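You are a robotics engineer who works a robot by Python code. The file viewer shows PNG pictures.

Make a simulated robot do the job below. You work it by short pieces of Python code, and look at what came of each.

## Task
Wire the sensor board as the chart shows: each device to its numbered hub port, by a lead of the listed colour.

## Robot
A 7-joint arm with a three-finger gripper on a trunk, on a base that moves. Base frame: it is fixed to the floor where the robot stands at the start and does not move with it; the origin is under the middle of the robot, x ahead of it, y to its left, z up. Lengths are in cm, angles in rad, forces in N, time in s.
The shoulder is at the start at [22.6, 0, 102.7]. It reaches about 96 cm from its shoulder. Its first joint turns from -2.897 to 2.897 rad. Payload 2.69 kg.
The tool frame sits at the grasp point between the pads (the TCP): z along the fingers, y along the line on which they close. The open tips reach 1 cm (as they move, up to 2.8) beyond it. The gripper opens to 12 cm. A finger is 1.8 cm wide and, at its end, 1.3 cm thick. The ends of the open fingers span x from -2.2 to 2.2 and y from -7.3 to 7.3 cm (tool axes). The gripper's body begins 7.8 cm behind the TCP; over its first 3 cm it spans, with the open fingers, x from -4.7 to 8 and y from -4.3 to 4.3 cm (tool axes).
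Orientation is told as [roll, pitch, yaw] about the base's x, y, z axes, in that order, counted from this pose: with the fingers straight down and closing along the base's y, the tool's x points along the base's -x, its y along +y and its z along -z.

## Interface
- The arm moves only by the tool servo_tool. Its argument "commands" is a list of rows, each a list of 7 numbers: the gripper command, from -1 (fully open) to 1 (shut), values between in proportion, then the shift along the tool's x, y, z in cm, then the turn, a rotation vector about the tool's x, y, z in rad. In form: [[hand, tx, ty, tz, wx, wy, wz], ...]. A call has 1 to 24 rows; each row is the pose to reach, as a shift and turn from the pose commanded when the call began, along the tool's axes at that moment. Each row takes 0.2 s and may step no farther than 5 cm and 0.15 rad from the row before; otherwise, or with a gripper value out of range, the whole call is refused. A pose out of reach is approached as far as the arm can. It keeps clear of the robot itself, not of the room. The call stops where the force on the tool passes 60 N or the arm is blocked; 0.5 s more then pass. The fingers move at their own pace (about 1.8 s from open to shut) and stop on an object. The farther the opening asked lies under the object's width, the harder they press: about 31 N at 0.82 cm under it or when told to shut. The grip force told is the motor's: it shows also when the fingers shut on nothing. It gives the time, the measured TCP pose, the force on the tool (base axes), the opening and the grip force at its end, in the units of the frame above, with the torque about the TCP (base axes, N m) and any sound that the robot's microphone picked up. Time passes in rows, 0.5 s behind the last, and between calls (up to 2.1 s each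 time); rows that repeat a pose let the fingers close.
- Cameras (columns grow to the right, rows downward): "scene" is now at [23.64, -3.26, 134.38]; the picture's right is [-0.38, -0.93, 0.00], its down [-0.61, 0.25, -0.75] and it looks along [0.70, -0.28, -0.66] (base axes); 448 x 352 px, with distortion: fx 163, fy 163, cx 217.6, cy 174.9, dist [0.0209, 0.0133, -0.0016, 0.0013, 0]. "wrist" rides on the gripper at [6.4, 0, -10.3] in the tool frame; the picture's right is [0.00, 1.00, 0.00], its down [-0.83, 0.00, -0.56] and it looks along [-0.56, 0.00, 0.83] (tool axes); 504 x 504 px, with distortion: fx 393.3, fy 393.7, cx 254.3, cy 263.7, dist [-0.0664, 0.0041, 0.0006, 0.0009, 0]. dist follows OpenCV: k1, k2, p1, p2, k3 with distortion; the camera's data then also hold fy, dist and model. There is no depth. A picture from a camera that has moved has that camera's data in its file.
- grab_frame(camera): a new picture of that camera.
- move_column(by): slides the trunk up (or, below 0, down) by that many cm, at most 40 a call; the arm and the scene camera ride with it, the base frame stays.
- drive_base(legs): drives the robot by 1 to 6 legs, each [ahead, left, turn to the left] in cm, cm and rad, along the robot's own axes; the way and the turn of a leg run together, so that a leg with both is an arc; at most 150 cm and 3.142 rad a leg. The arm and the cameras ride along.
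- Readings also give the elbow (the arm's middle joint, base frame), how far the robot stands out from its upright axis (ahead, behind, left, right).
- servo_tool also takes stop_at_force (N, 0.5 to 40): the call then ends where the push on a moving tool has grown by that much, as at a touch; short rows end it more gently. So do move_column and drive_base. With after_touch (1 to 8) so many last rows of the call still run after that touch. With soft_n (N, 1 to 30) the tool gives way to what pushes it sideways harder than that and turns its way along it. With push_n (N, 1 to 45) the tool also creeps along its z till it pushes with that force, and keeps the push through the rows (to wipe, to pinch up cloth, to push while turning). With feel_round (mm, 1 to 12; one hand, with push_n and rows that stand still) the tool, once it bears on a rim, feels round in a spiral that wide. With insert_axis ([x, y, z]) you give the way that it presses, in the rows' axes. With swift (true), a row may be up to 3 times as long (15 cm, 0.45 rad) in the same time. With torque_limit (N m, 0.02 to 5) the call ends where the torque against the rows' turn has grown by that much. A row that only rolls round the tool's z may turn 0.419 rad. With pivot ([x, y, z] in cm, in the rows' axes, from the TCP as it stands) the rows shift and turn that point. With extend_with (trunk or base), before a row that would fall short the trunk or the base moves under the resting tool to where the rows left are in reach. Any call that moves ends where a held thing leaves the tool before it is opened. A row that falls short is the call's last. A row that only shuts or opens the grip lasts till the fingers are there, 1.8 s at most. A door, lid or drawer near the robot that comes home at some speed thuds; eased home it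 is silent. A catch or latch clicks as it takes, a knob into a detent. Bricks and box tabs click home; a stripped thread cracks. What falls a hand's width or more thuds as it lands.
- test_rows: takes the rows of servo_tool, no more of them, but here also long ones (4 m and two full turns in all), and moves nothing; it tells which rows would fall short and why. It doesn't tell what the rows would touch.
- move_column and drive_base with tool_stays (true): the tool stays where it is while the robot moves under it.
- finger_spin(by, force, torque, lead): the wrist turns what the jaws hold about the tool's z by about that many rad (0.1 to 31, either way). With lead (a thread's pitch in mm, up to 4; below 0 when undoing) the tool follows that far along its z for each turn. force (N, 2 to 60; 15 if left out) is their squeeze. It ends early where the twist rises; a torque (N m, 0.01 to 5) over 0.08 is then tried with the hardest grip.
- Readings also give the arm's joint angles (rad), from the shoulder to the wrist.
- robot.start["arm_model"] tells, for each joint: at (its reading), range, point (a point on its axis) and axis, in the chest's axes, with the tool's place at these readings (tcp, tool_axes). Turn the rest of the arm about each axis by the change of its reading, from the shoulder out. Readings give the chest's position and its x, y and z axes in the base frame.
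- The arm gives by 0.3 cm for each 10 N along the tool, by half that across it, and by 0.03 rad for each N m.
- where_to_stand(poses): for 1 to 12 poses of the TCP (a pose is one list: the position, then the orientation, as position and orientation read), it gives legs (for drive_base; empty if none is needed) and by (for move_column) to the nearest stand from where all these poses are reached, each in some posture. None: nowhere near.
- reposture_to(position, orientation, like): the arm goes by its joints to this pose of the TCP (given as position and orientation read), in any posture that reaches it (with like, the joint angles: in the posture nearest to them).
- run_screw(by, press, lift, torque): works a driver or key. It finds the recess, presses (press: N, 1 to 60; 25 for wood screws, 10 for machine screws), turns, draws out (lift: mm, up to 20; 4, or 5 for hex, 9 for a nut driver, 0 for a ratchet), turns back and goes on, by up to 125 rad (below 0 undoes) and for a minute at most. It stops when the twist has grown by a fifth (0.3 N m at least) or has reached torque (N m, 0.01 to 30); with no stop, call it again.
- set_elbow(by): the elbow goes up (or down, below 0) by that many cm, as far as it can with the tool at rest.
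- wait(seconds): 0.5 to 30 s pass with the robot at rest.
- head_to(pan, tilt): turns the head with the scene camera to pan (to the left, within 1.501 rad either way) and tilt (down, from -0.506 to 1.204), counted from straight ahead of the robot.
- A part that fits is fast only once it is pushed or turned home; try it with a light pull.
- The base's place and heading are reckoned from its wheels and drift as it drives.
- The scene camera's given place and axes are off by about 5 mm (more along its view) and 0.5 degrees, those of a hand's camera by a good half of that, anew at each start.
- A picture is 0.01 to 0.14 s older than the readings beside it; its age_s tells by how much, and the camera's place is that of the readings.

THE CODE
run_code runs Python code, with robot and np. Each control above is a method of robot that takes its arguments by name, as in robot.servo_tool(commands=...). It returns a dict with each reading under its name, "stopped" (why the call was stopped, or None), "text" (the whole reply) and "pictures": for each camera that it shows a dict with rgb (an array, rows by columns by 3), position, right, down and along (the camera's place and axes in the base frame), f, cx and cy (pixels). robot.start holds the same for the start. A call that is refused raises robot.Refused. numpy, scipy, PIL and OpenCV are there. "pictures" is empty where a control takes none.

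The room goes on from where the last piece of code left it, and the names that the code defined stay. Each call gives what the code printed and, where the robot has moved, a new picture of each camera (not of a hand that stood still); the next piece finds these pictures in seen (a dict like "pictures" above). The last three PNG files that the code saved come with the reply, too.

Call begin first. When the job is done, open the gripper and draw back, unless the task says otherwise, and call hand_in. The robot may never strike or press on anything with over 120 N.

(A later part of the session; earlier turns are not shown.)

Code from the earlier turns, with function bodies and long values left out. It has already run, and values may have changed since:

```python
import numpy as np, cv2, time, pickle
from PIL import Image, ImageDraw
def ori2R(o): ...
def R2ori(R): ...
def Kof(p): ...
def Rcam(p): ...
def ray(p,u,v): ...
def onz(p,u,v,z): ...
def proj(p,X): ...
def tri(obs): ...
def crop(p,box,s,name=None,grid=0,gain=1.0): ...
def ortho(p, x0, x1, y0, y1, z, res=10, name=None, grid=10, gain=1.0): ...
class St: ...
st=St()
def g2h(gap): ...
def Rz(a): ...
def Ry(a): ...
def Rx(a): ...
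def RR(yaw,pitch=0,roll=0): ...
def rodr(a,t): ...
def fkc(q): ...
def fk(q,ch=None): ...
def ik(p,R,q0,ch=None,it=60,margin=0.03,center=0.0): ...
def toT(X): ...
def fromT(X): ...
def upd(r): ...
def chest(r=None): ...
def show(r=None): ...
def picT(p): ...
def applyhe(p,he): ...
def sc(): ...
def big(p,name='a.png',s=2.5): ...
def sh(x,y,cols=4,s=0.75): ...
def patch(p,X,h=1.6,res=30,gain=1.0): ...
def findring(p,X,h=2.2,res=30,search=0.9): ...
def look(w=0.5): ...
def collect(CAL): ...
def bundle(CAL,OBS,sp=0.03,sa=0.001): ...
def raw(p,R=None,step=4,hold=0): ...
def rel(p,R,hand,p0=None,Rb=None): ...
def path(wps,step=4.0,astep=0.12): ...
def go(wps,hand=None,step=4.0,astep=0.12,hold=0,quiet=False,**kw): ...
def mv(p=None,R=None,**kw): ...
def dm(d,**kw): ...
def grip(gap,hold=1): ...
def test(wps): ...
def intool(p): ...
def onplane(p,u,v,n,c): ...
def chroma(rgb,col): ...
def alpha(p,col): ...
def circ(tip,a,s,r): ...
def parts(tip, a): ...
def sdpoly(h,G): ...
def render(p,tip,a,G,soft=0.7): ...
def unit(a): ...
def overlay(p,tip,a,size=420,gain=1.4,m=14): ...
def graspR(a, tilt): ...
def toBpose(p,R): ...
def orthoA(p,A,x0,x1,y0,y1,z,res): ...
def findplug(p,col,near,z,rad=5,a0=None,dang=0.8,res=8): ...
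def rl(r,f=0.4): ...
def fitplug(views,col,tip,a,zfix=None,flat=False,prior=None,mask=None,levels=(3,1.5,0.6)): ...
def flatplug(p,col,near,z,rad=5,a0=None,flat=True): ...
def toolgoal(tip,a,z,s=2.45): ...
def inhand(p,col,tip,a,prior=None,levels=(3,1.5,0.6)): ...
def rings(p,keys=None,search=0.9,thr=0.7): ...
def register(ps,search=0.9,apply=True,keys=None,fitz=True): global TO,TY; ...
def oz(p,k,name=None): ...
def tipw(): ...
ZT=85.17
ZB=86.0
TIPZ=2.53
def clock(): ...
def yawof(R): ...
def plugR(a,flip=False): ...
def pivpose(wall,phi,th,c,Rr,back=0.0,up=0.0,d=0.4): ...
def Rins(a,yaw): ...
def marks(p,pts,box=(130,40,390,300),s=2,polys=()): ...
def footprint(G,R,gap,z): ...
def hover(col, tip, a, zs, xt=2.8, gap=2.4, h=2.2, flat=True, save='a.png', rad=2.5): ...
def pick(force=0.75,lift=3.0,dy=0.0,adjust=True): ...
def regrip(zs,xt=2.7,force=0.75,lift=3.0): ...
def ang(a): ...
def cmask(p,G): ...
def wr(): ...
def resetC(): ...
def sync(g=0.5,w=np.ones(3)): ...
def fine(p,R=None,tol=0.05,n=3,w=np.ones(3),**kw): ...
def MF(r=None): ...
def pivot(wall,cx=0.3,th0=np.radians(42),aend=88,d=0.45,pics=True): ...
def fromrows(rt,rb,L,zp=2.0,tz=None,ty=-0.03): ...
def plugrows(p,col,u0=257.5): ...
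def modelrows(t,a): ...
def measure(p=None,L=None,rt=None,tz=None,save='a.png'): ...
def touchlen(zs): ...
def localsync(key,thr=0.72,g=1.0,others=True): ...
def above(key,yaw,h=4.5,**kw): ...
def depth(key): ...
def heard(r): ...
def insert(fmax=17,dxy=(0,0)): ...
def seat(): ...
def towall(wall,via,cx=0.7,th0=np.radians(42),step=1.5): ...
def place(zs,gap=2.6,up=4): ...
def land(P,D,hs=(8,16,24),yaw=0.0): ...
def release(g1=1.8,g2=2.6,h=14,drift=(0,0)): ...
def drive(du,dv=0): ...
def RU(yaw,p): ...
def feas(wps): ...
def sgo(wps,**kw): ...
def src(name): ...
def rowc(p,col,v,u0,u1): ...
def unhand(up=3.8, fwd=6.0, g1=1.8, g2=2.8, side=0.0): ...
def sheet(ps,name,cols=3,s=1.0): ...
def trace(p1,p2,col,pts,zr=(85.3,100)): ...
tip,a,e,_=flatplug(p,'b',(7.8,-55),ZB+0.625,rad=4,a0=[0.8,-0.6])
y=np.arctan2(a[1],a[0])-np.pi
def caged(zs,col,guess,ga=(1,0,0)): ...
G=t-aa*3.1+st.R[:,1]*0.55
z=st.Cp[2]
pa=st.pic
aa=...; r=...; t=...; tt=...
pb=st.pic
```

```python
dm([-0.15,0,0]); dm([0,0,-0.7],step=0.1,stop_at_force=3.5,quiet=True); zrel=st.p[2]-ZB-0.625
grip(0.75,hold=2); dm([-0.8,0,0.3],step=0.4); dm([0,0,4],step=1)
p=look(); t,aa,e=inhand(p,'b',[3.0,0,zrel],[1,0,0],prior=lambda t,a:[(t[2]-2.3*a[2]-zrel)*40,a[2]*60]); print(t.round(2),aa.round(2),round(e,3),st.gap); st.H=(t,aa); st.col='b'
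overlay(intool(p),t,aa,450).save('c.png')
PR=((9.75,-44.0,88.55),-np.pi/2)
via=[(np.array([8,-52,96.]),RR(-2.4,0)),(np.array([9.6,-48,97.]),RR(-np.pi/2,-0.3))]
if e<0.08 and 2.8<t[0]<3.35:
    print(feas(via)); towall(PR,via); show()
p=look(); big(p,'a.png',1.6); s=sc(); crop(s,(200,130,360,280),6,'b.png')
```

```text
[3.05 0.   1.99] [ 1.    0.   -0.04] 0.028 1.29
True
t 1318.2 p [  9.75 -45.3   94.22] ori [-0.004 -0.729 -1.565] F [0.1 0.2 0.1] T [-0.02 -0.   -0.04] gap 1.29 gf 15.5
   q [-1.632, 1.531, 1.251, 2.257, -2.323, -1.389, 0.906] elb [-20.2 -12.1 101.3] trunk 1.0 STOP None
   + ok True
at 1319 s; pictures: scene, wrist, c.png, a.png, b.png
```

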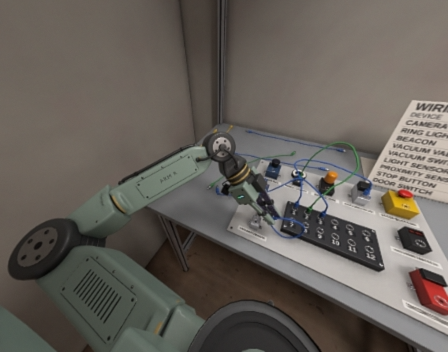

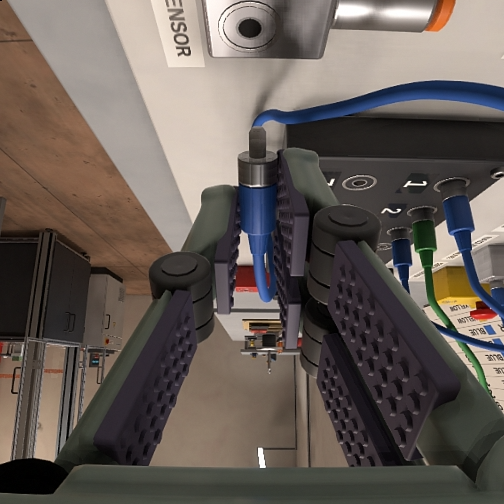

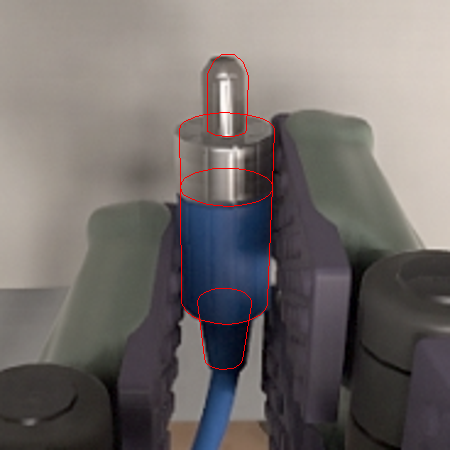

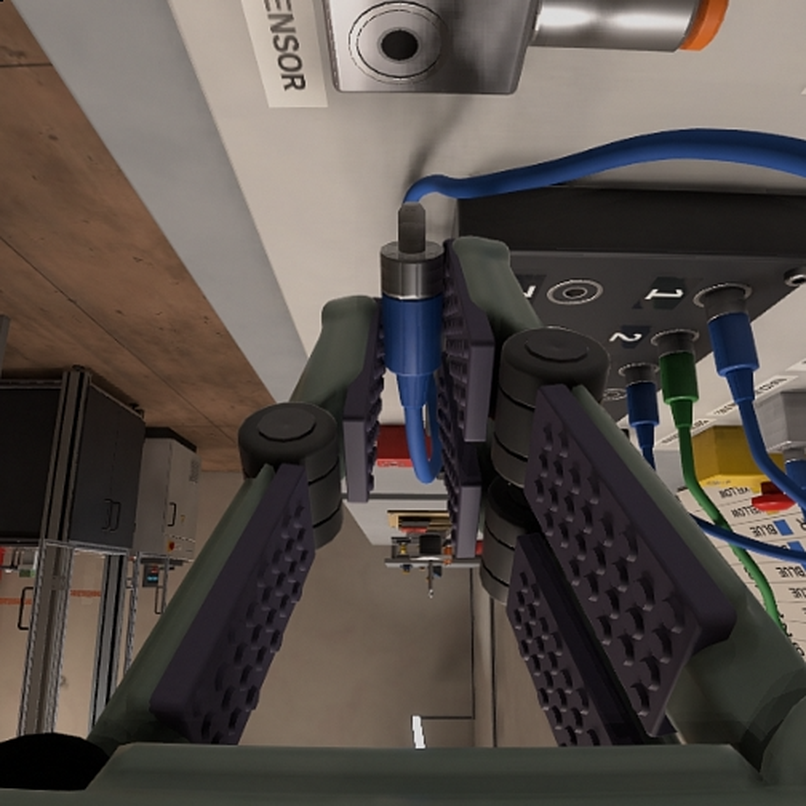

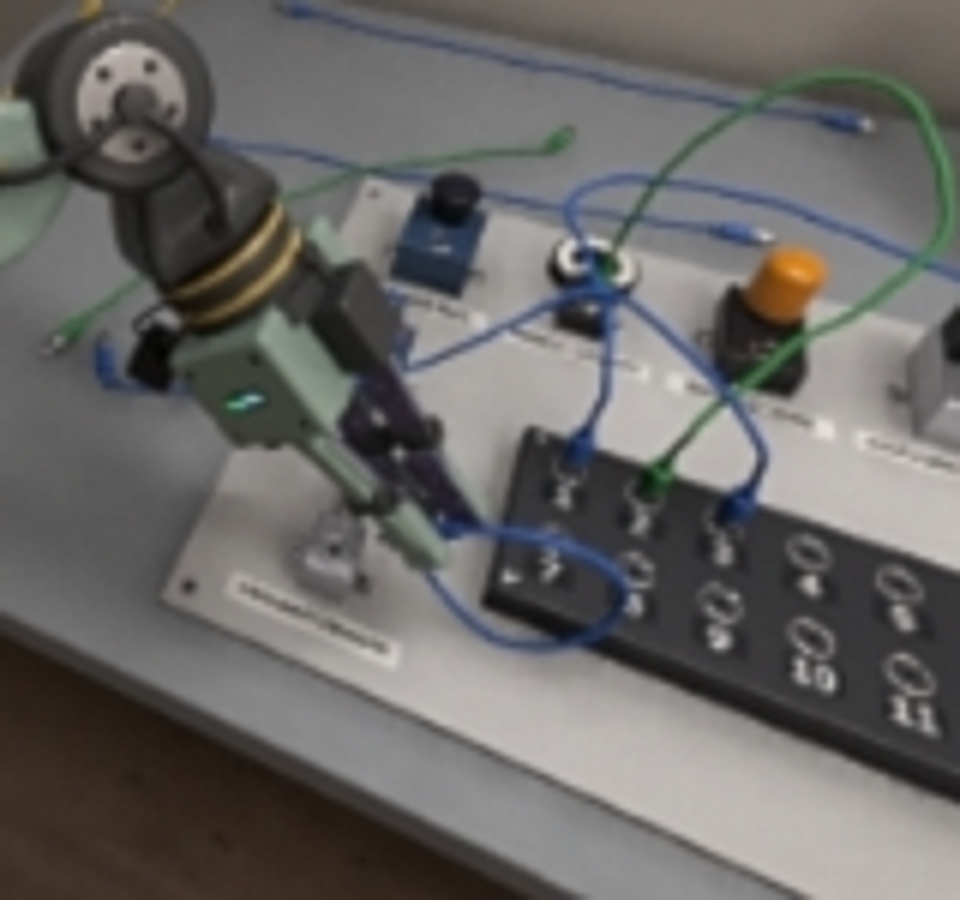

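```python
print(onz(p,211,57.5,88.55).round(2),onz(p,322,58,88.55).round(2))
seq=pivot(PR); st.L-=0.12
show()
sheet(seq,'b.png',3,0.8)
t,a=measure(); s=sc(); crop(s,(200,130,360,280),6,'c.png')
```

```text
[  8.25 -43.89  88.55] [ 11.71 -43.86  88.55]
   piv 0.2 F [ 1.2 -9.7  1.8] gap 1.29
   piv 0.45 F [-0.2 -4.9  0.9] gap 1.29
   piv 0.72 F [ 0.  -5.1 -0. ] gap 1.29
   piv 1.0 F [-1.1 -5.   1.3] gap 1.29
t 1330.6 p [  9.65 -45.38  94.57] ori [ 0.005 -0.086 -1.572] F [-0.1 -0.   0.3] T [0.01 0.01 0.  ] gap 1.29 gf 15.6
   q [-1.421, 1.915, 1.166, 2.314, -2.14, -1.543, 0.604] elb [-13.3 -15.4 114.5] trunk 2.6 STOP None
   + ok True
   measure rows 206.1 166.5 uc 256.4 tip [ 1.4  -0.05  4.22] ang 76.8 pivot x 0.88 gap 1.29
at 1331 s; pictures: scene, wrist, b.png, a.png, c.png
```

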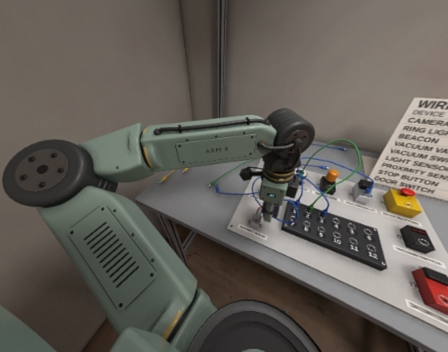

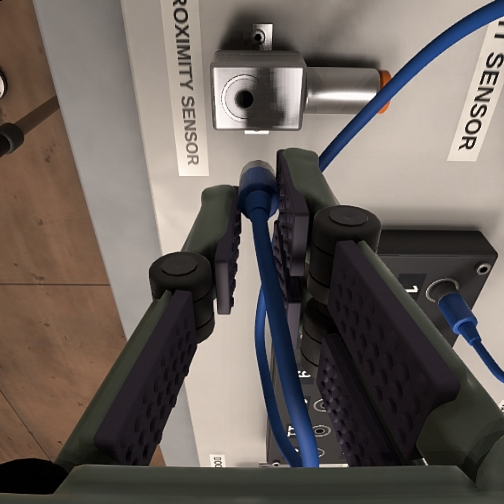

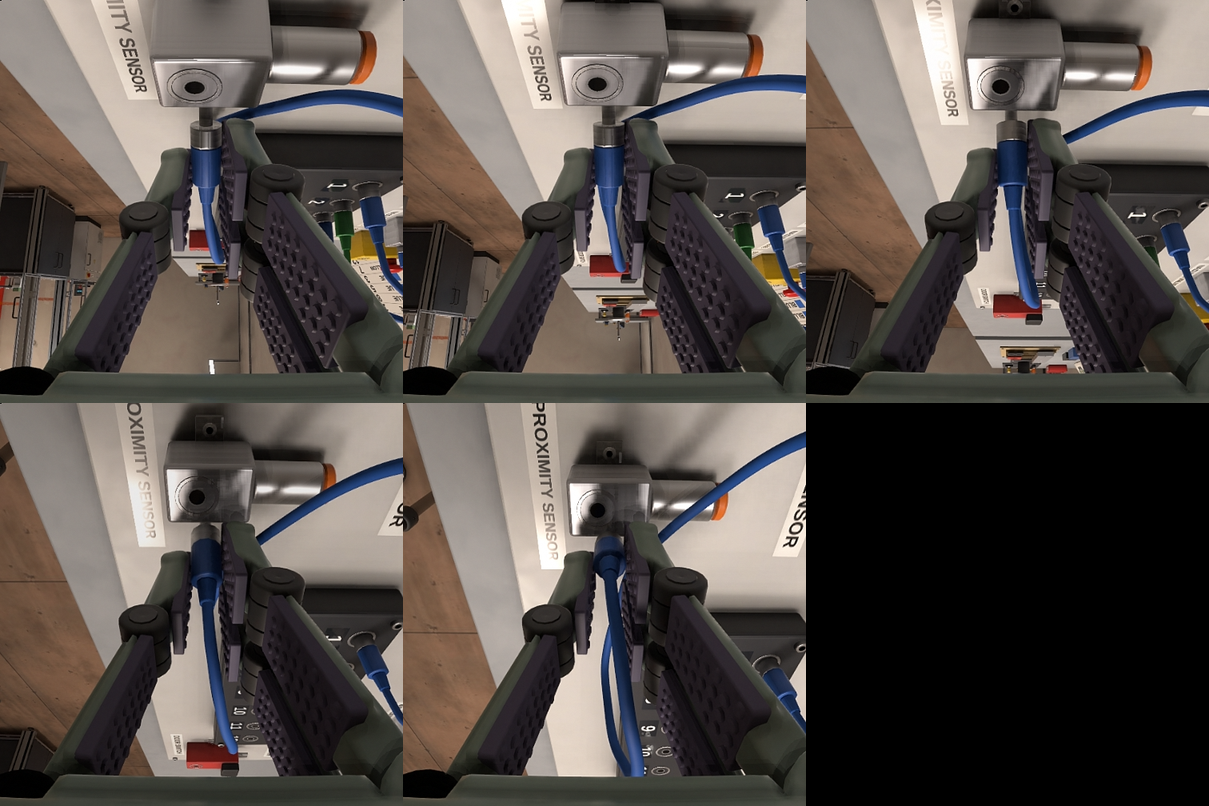

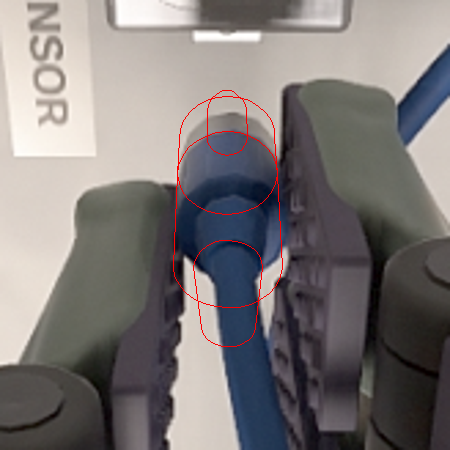

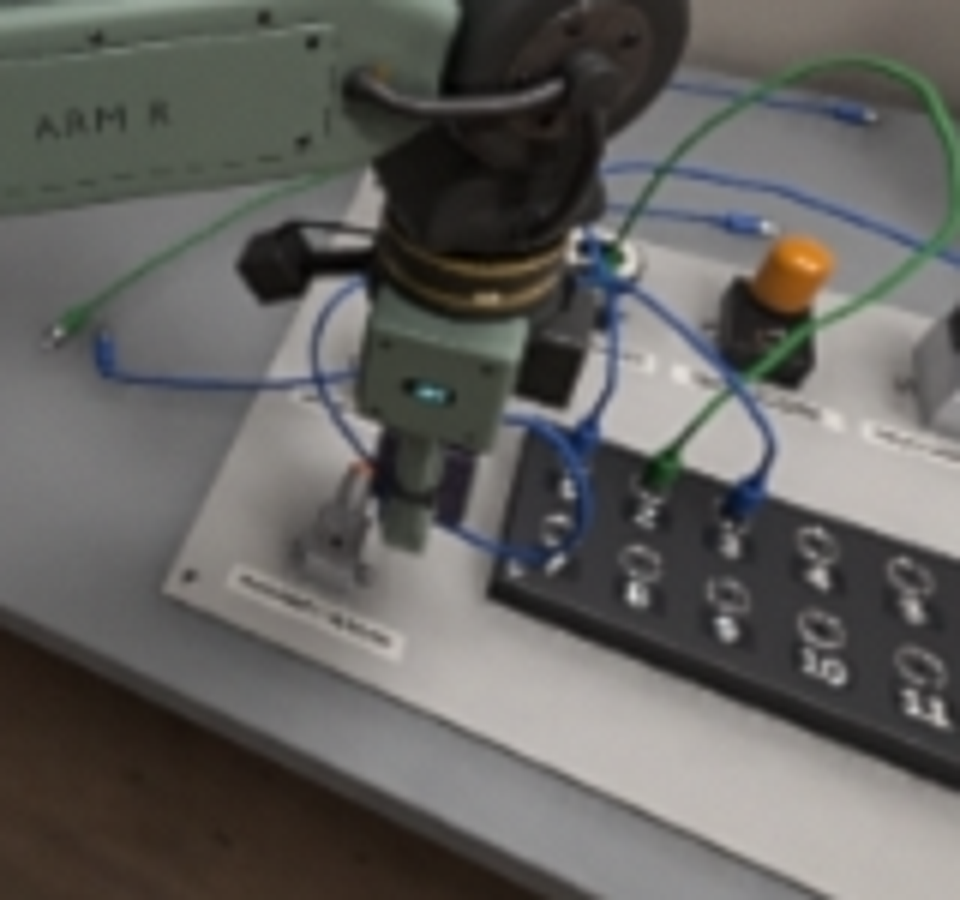

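```python
st.H=(np.array([0.9,0,4.25]),np.array([0,0,1.]))
wps=[(np.array([9.5,-47,99.]),RR(np.radians(-110),0)),(np.array([9,-55,100.]),RR(np.radians(-160),0)),(np.array([11,-64,100.]),RR(np.radians(-165),0))]
r=sgo(wps,step=0.5,astep=0.05,stop_at_force=5,hold=2); print(r['ok']); pa=look(); s1=sc()
if r['ok']:
    r=sgo([(np.array([16,-69,99.]),RR(np.radians(-140),0)),(np.array([19.5,-69,98.5]),RR(np.radians(-105),0))],step=0.5,astep=0.05,stop_at_force=5,hold=2)
show(); pb=look(); s=sc()
sheet([pa,pb],'a.png',2,1.3); sheet([crop(x,(230,120,420,290),4) for x in (s1,s)],'b.png',2)
```

```text
True
t 1349.1 p [ 19.27 -68.83  98.44] ori [-0.002 -0.002 -1.833] F [-0.4  0.3 -0.4] T [ 0.    0.04 -0.01] gap 1.29 gf 15.6
   q [-0.51, 1.963, 1.321, 1.803, -2.016, -1.707, 0.468] elb [  9.1 -34.9 115.8] trunk 2.6 STOP None
   + mean force [-0.2, 0.66, -0.56]
   + ok True
at 1351 s; pictures: scene, wrist, a.png, b.png
```

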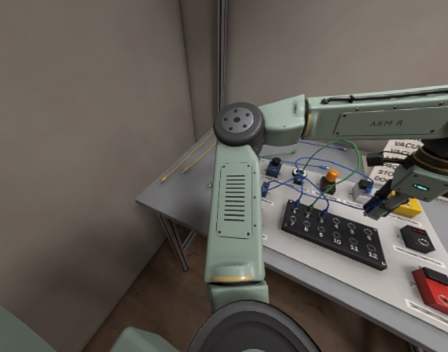

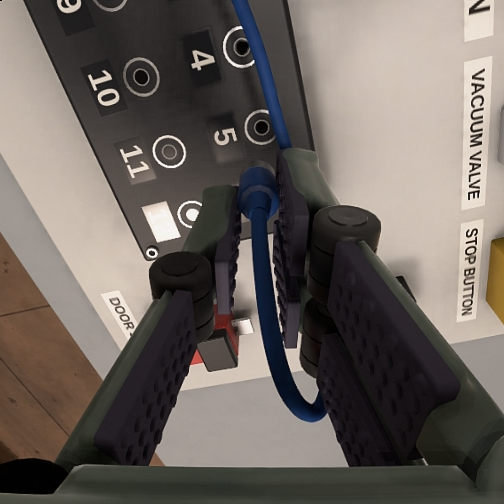

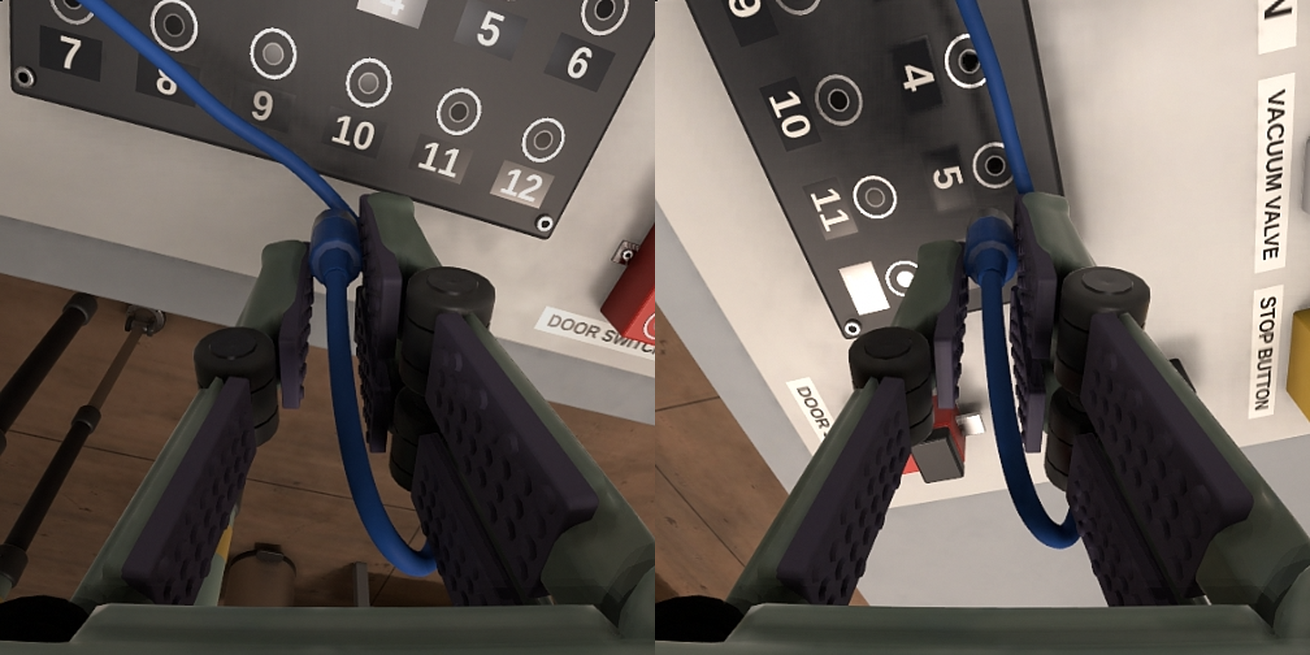

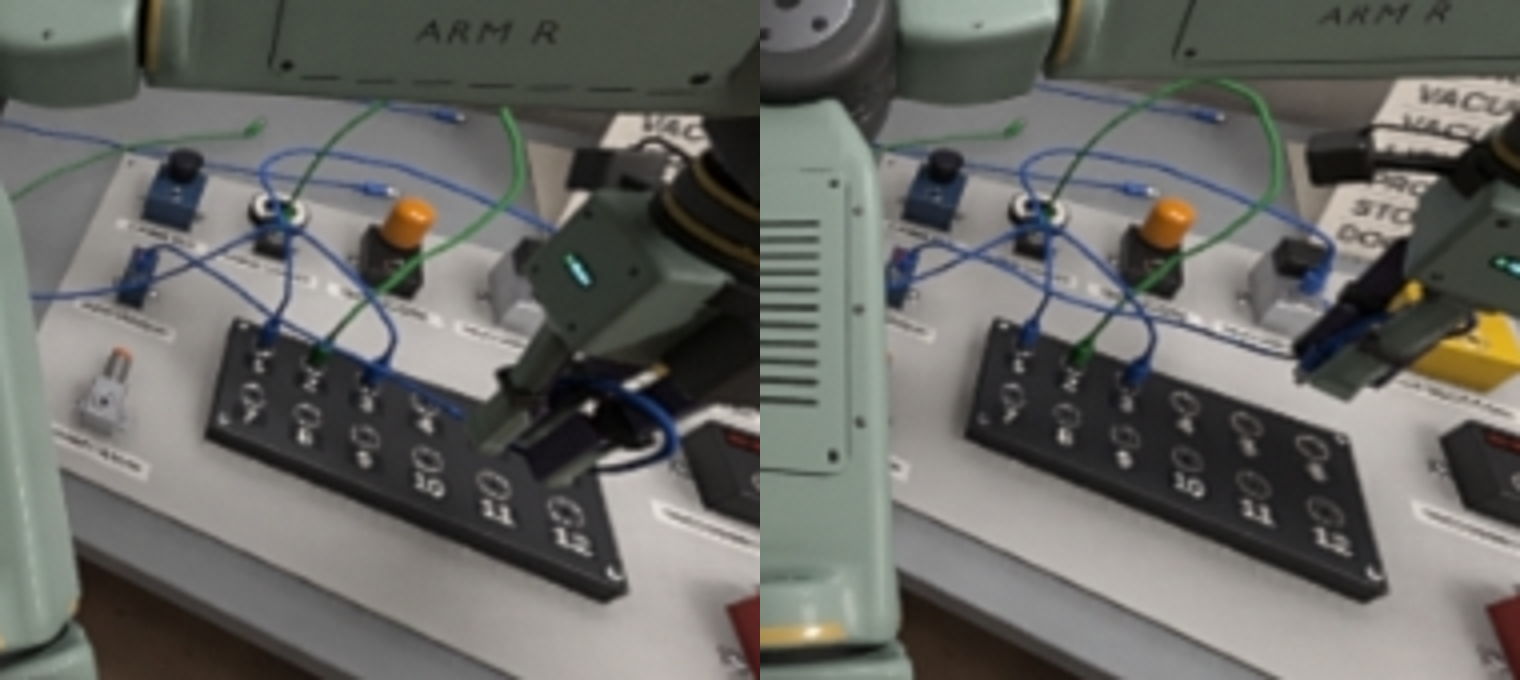

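```python
r=sgo([(np.array([19.5,-68.5,98.5]),RR(np.radians(-50),0)),(np.array([20.3,-68.2,98.0]),RR(0,0))],step=0.5,astep=0.06,stop_at_force=5,hold=2); show()
p=look(); s=sc(); crop(s,(230,120,420,290),5,'b.png')
t,a=measure(p); big(p,'c.png',1.6)
```

```text
t 1359.7 p [ 20.07 -68.14  98.06] ori [-0.004  0.002  0.002] F [-0.3  0.  -0.9] T [-0.01  0.02 -0.02] gap 1.29 gf 15.8
   q [-0.534, 1.977, 1.342, 1.798, -2.023, -1.681, -1.332] elb [  8.5 -34.7 116.1] trunk 2.6 STOP None
   + mean force [0.28, 0.25, -0.05]
   + ok True
   measure rows 189.7 166.2 uc 257.7 tip [ 0.77 -0.01  4.27] ang 94.9 pivot x 0.96 gap 1.29
at 1360 s; pictures: scene, wrist, b.png, a.png, c.png
```

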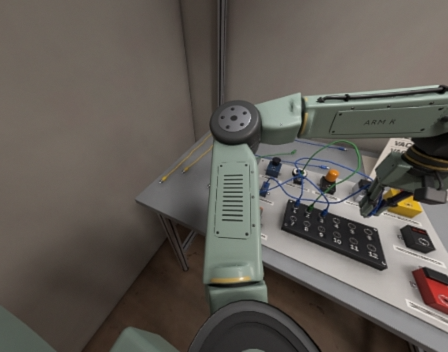

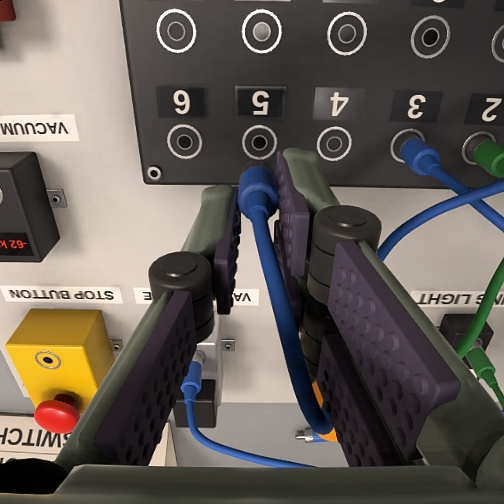

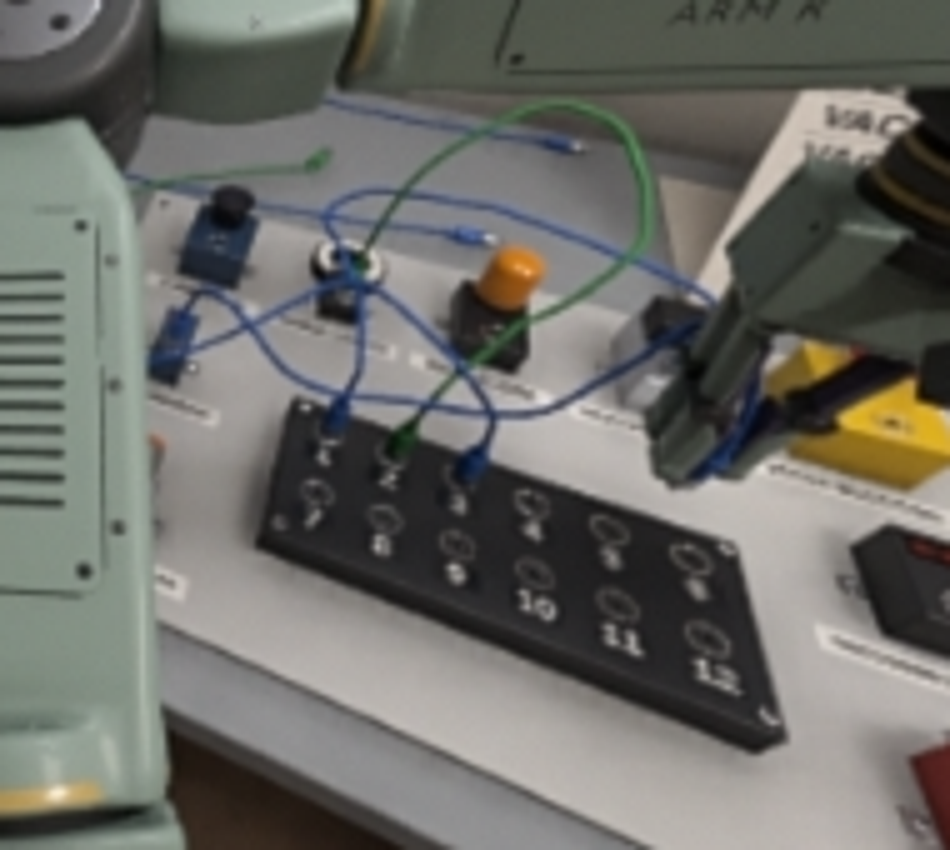

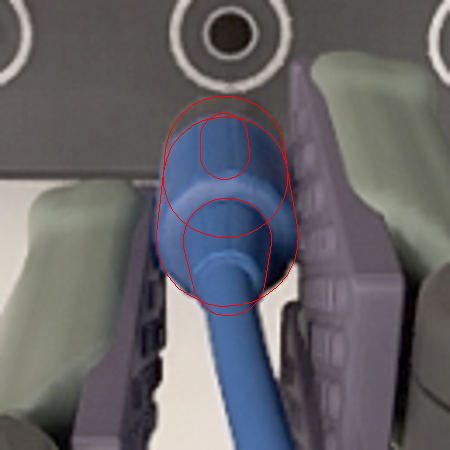

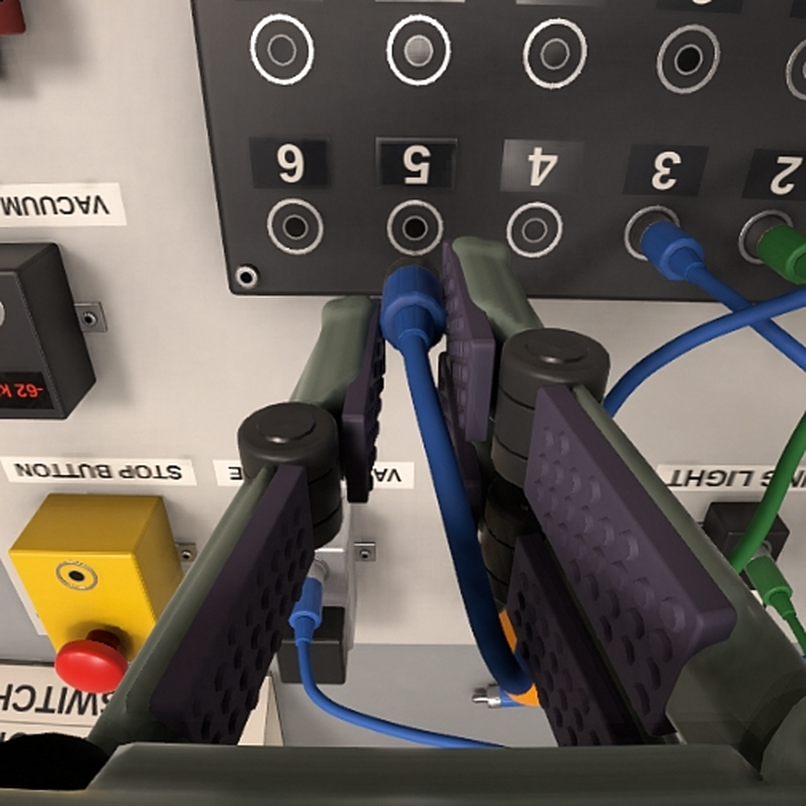

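```python
r=above('p5',0.0,h=3.6,step=0.5,stop_at_force=6); print(r['ok'])
t,a=measure(save='b.png')
r=above('p5',0.0,h=3.0,step=0.5,stop_at_force=6); p=st.pic
ok=insert(); show()
if ok: print(seat())
sheet([crop(p,(150,40,370,280),2.5),crop(st.pre,(190,100,330,280),3.33),crop(st.post,(190,100,330,280),3.33)],'a.png',3)
```

```text
rings {'p6': np.float64(0.97), 'p12': np.float64(0.99), 'p4': np.float64(0.97), 'p10': np.float64(0.98), 'p5': np.float64(0.74), 'p11': np.float64(0.97)} off [0.11 0.09 0.  ] corr [-0.31  0.02 -0.03]
   rings {'p6': np.float64(0.97), 'p4': np.float64(0.98), 'p5': np.float64(0.82)} off [ 0.17 -0.03  0.  ] corr [0.02 0.03 0.02]
True
   measure rows 189.7 166.3 uc 257.1 tip [ 0.76 -0.03  4.27] ang 95.0 pivot x 0.96 gap 1.29
   rings {'p6': np.float64(0.97), 'p4': np.float64(0.97), 'p5': np.float64(0.8)} off [ 0.15 -0.04  0.  ] corr [-0.01  0.06  0.03]
   rings {'p6': np.float64(0.97), 'p4': np.float64(0.97), 'p5': np.float64(0.77)} off [ 0.2  -0.07  0.  ] corr [ 0.04 -0.06 -0.03]
   rings {'p6': np.float64(0.97), 'p4': np.float64(0.89)} off [0.21 0.02 0.  ] corr [-0.02  0.03  0.15]
   SOUND heard snap
   depth,Fz,Fxy [(-0.19, -0.2, 0.2), (0.0, 1.5, 0.7), (0.23, 3.1, 3.1), (0.24, 4.4, 1.3), (0.35, 6.2, 0.7), (0.46, 9.2, 1.2), (0.51, 10.8, 3.1), (0.84, 7.9, 3.0)] snap True
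t 1374.2 p [ 21.22 -67.97  91.81] ori [-0.007  0.086  0.002] F [2.8 0.7 7.9] T [ 0.04  0.02 -0.02] gap 1.29 gf 15.8
   q [-0.513, 1.878, 1.45, 1.791, -1.983, -1.632, -1.302] elb [ 10.  -34.1 112.1] trunk 2.6 STOP None
   + mean force [2.93, 0.42, 7.87]
   + heard snap
   + ok True
   pressed [ 0.9  0.4 17.2] depth 0.76
   pulled [-0.3 -0.6 -2.7] depth 0.83
True
at 1382 s; pictures: scene, wrist, b.png, a.png
```

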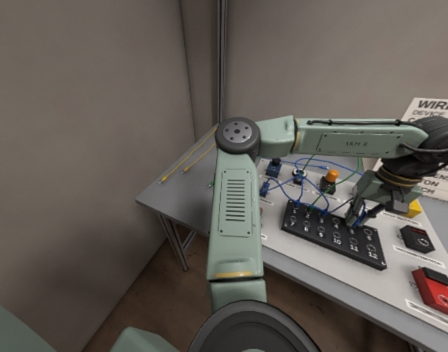

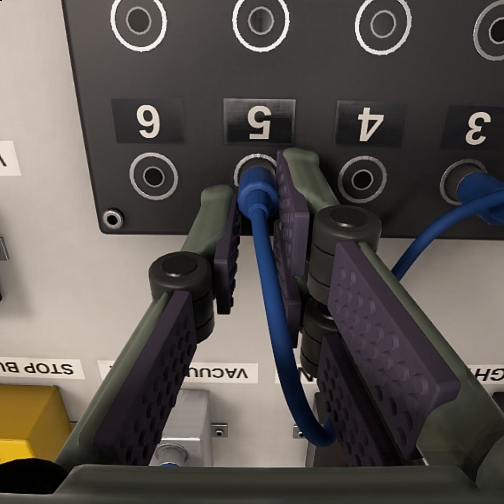

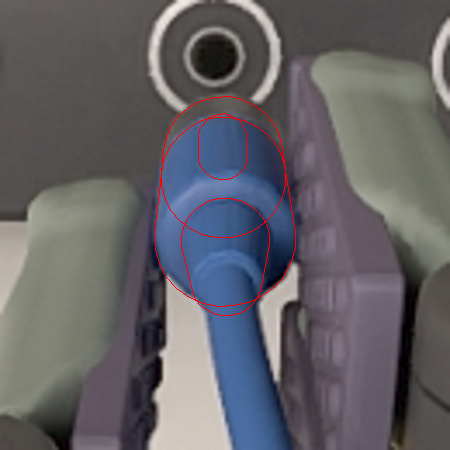

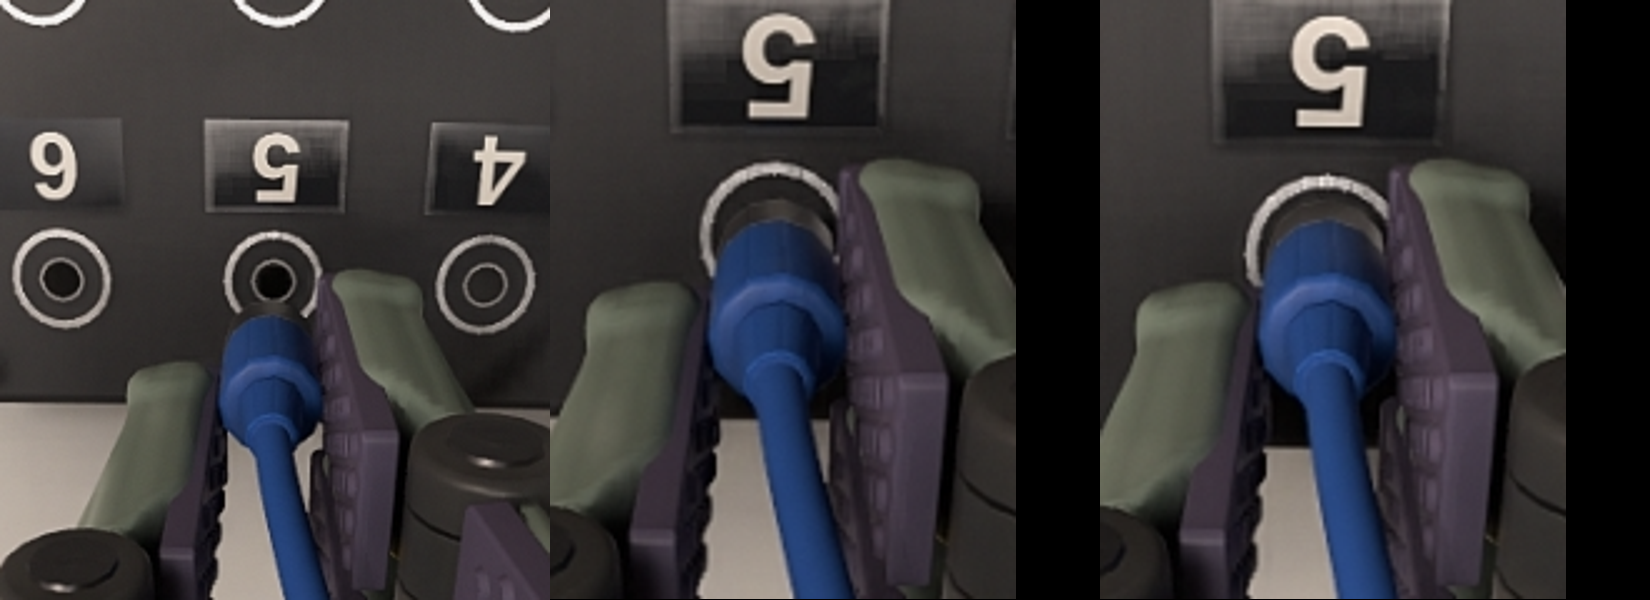

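```python
ok=unhand(up=2.0,fwd=7.0,side=0.0); show()
p=look(); s=sc(); crop(s,(230,120,420,290),5,'b.png'); big(p,'a.png',1.6)
```

```text
out True [ 0.   0.1 -0.3]
t 1391.4 p [ 14.1  -67.88  93.58] ori [-0.008  0.089  0.   ] F [-0.4 -0.1 -0.4] T [ 0.03  0.01 -0.03] gap 2.8 gf 0.1
   q [-0.576, 1.929, 1.36, 1.986, -2.072, -1.613, -1.454] elb [  8.6 -32.6 114.3] trunk 2.6 STOP None
   + mean force [0.03, 0.13, -0.32]
   + ok True
at 1392 s; pictures: scene, wrist, b.png, a.png
```

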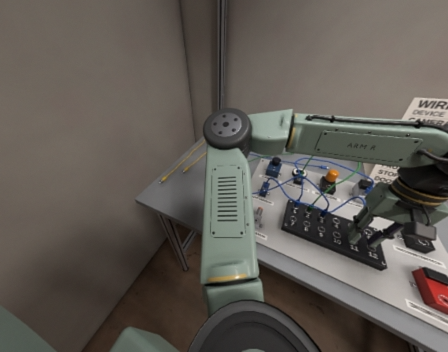

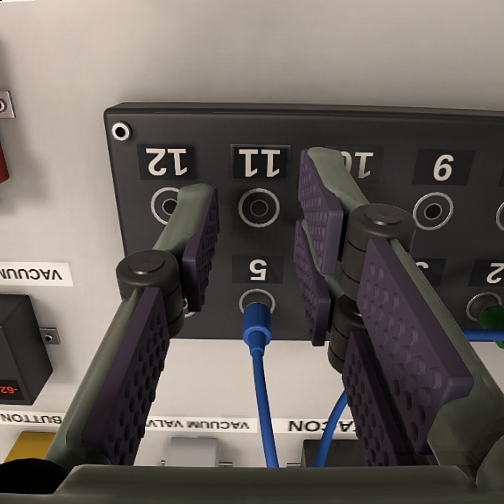

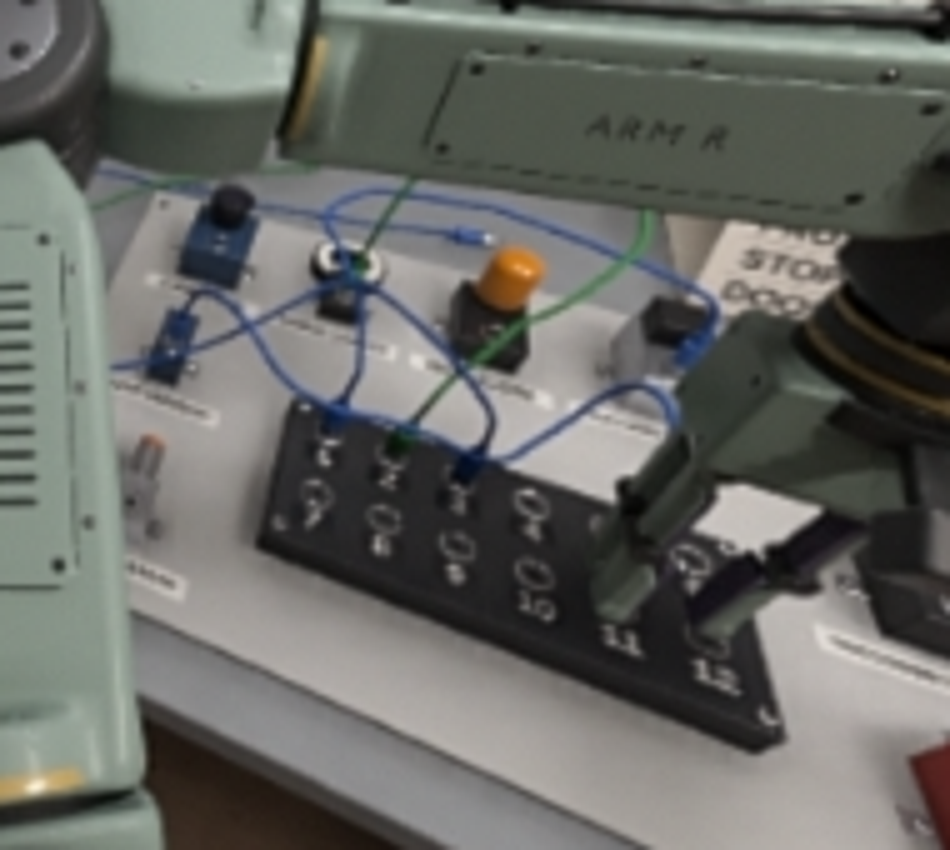

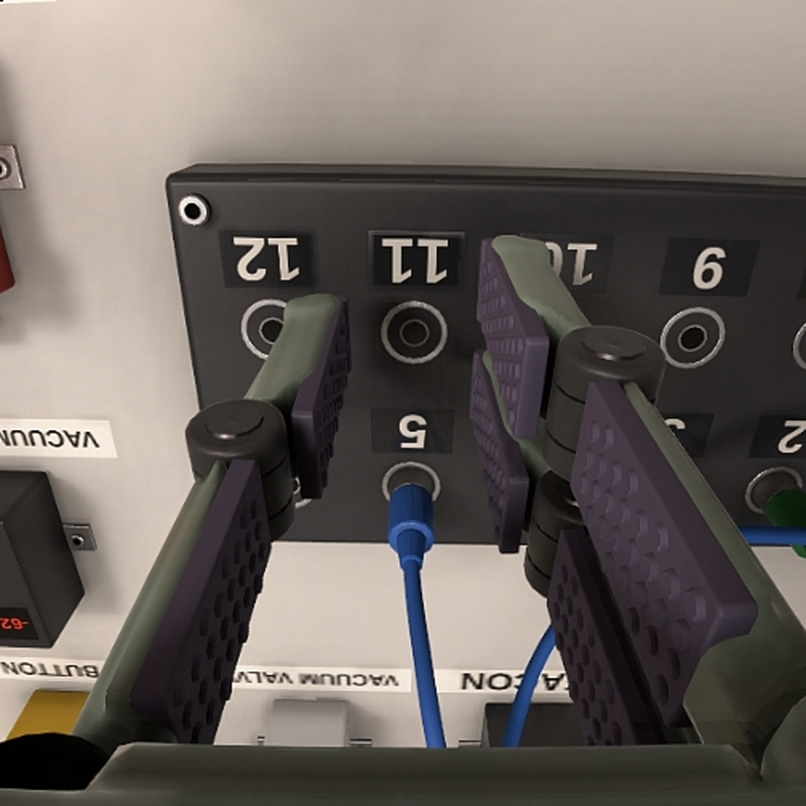

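```python
r=go([(st.Cp+[-2,0,10],RR(0,0))],step=0.4,stop_at_force=5,hold=1); print(r['ok'])
if r['ok']:
    r=sgo([(np.array([10,-58,110.]),RR(0,-0.15))],step=1.5,hold=1); pa=look()
    r=sgo([(np.array([12,-30,112.]),RR(0,-0.3)),(np.array([20,-20,112.]),RR(0,-0.25))],step=2.5,hold=2,hand=-1); show()
    pb=look(); s=sc()
    sheet([pa,pb],'a.png',2,1.5); ortho(s,0,72,-95,2,85.5,11,'b.png')
```

```text
True
t 1404.8 p [ 20.13 -19.64 111.76] ori [-0.003 -0.248 -0.002] F [ 1.2 -0.4 -0.9] T [ 0.    0.   -0.01] gap 11.99 gf 0.1
   q [-1.494, 1.918, 1.016, 1.548, -1.901, -1.857, -0.227] elb [-16.2 -15.2 115.2] trunk 2.6 STOP None
   + mean force [0.44, 0.51, -0.47]
   + ok True
at 1405 s; pictures: scene, wrist, a.png, b.png
```

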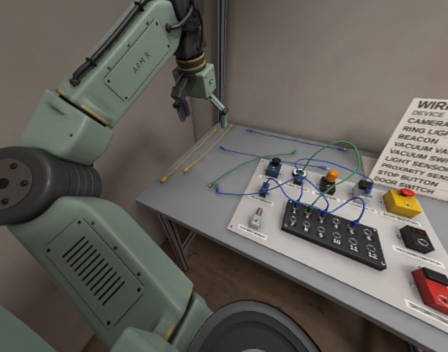

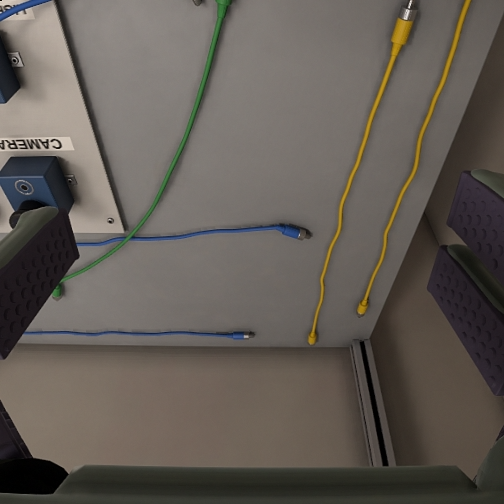

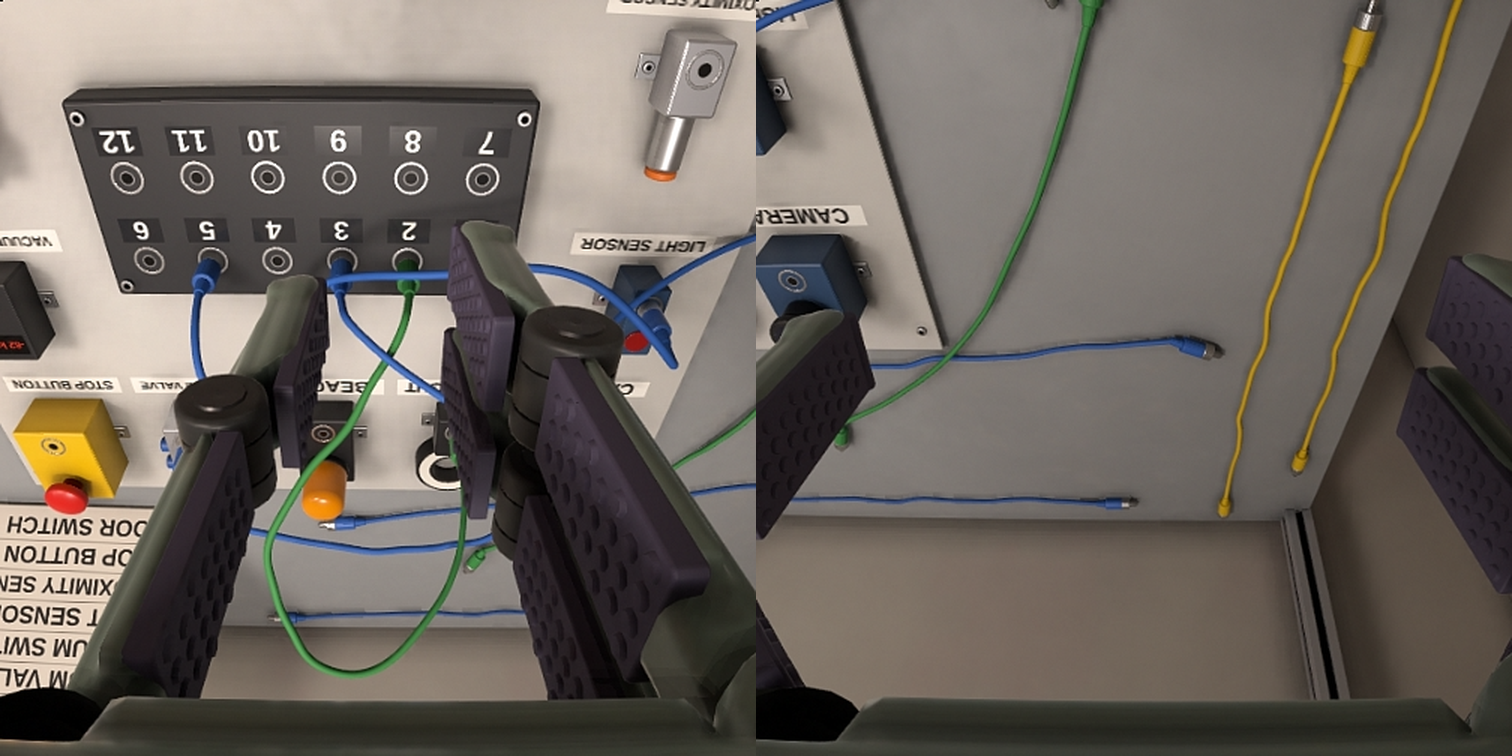

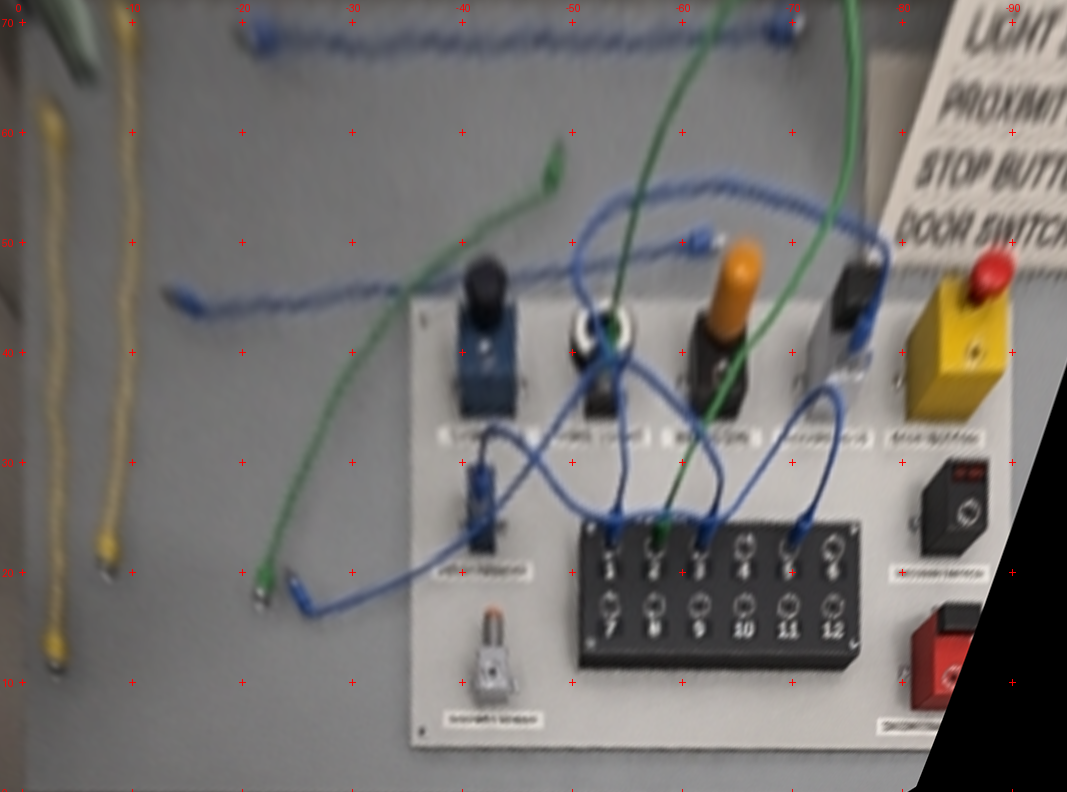

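```python
r=sgo([(np.array([21,-9,100.]),RR(0,0))],step=2.5,hold=2,hand=g2h(4)); p=look()
tip,a,e,s_=flatplug(p,'y',(22,-8),85.8,rad=3,a0=[-1,0]); print(tip.round(2),a.round(3),e,s_)
h=hover('y',tip,a,ZT,xt=3.0,gap=2.3)
Image.fromarray((alpha(p,'y')*255).astype(np.uint8)).save('b.png')
PLf=((9.75,-41.45,88.55),np.pi/2)
c=[0.7,0,1.9]; W=[(np.array([8,-30,108.]),RR(0.8,-0.2)),(np.array([9.7,-38,98.]),RR(np.pi/2,-0.5))]+[pivpose(PLf,ph,th,c,2.05) for ph,th in ((0.73,0.73),(1.2,0.35),(1.57,0.05))]
test(W)
```

```text
[19.24 -7.93 85.8 ] [-0.996  0.091  0.002] 0.008204252138574201 0.8529670216212762
   plug [19.2 -8.  85.8] [-0.996  0.093 -0.002] e 0.013 s 0.87
every row is in reach
at 1410 s; pictures: scene, wrist, a.png, b.png
```

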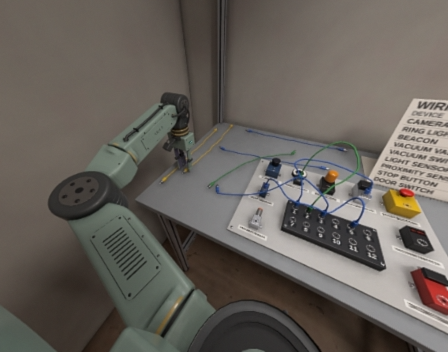

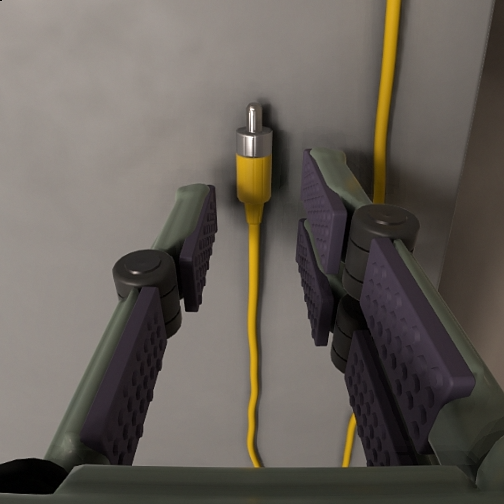

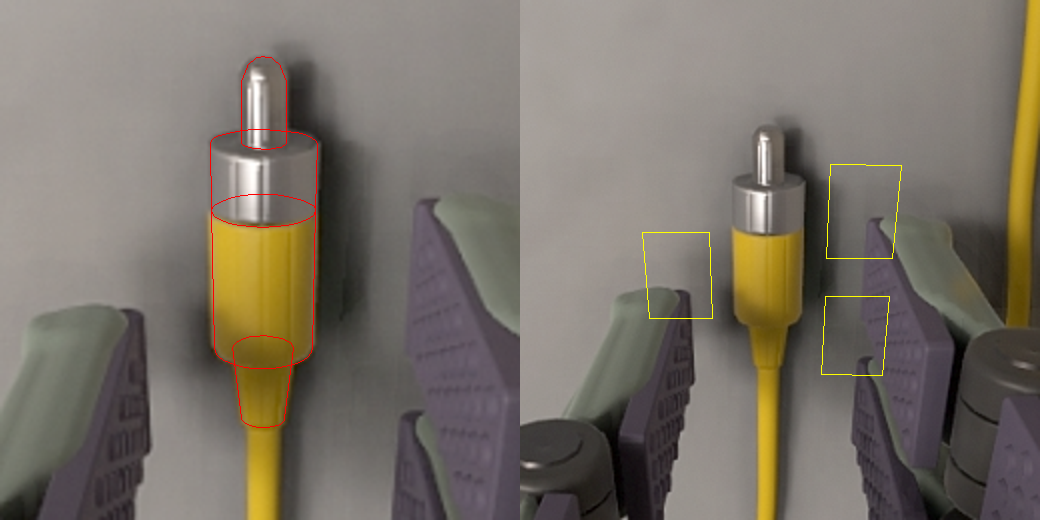

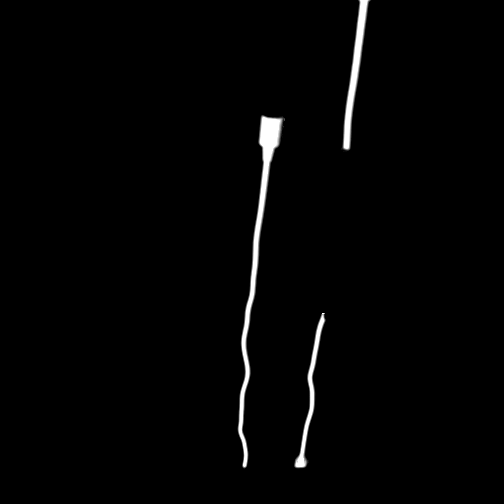

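```python
st.plug=st.plug[:4]+(3.05,2.3)
t,aa=pick(); overlay(intool(st.pic),t,aa,450).save('a.png')
if 2.85<t[0]<3.3 and t[2]<2.1:
    r=sgo([(np.array([14,-9,100.]),RR(0,-0.1)),(np.array([7,-13,110.]),RR(0,-0.25))],step=1.5,hold=1); s1=sc()
    r=sgo([(np.array([7,-26,108.]),RR(0.7,-0.2))],step=1.5,astep=0.08,hold=1); s2=sc(); show()
    sheet([crop(x,(150,100,320,250),4.5) for x in (s1,s2)],'b.png',2)
```

```text
touch: tips over surface 0.26 stopped True
   caged [2.99 0.03 2.14] [ 1.    0.   -0.01] 0.024
   gap 1.27 gf 17.3
   in hand [ 3.   -0.01  2.11] [ 1.    0.   -0.03] 0.053 gap 1.27
at 1419 s; pictures: scene, wrist, a.png
```

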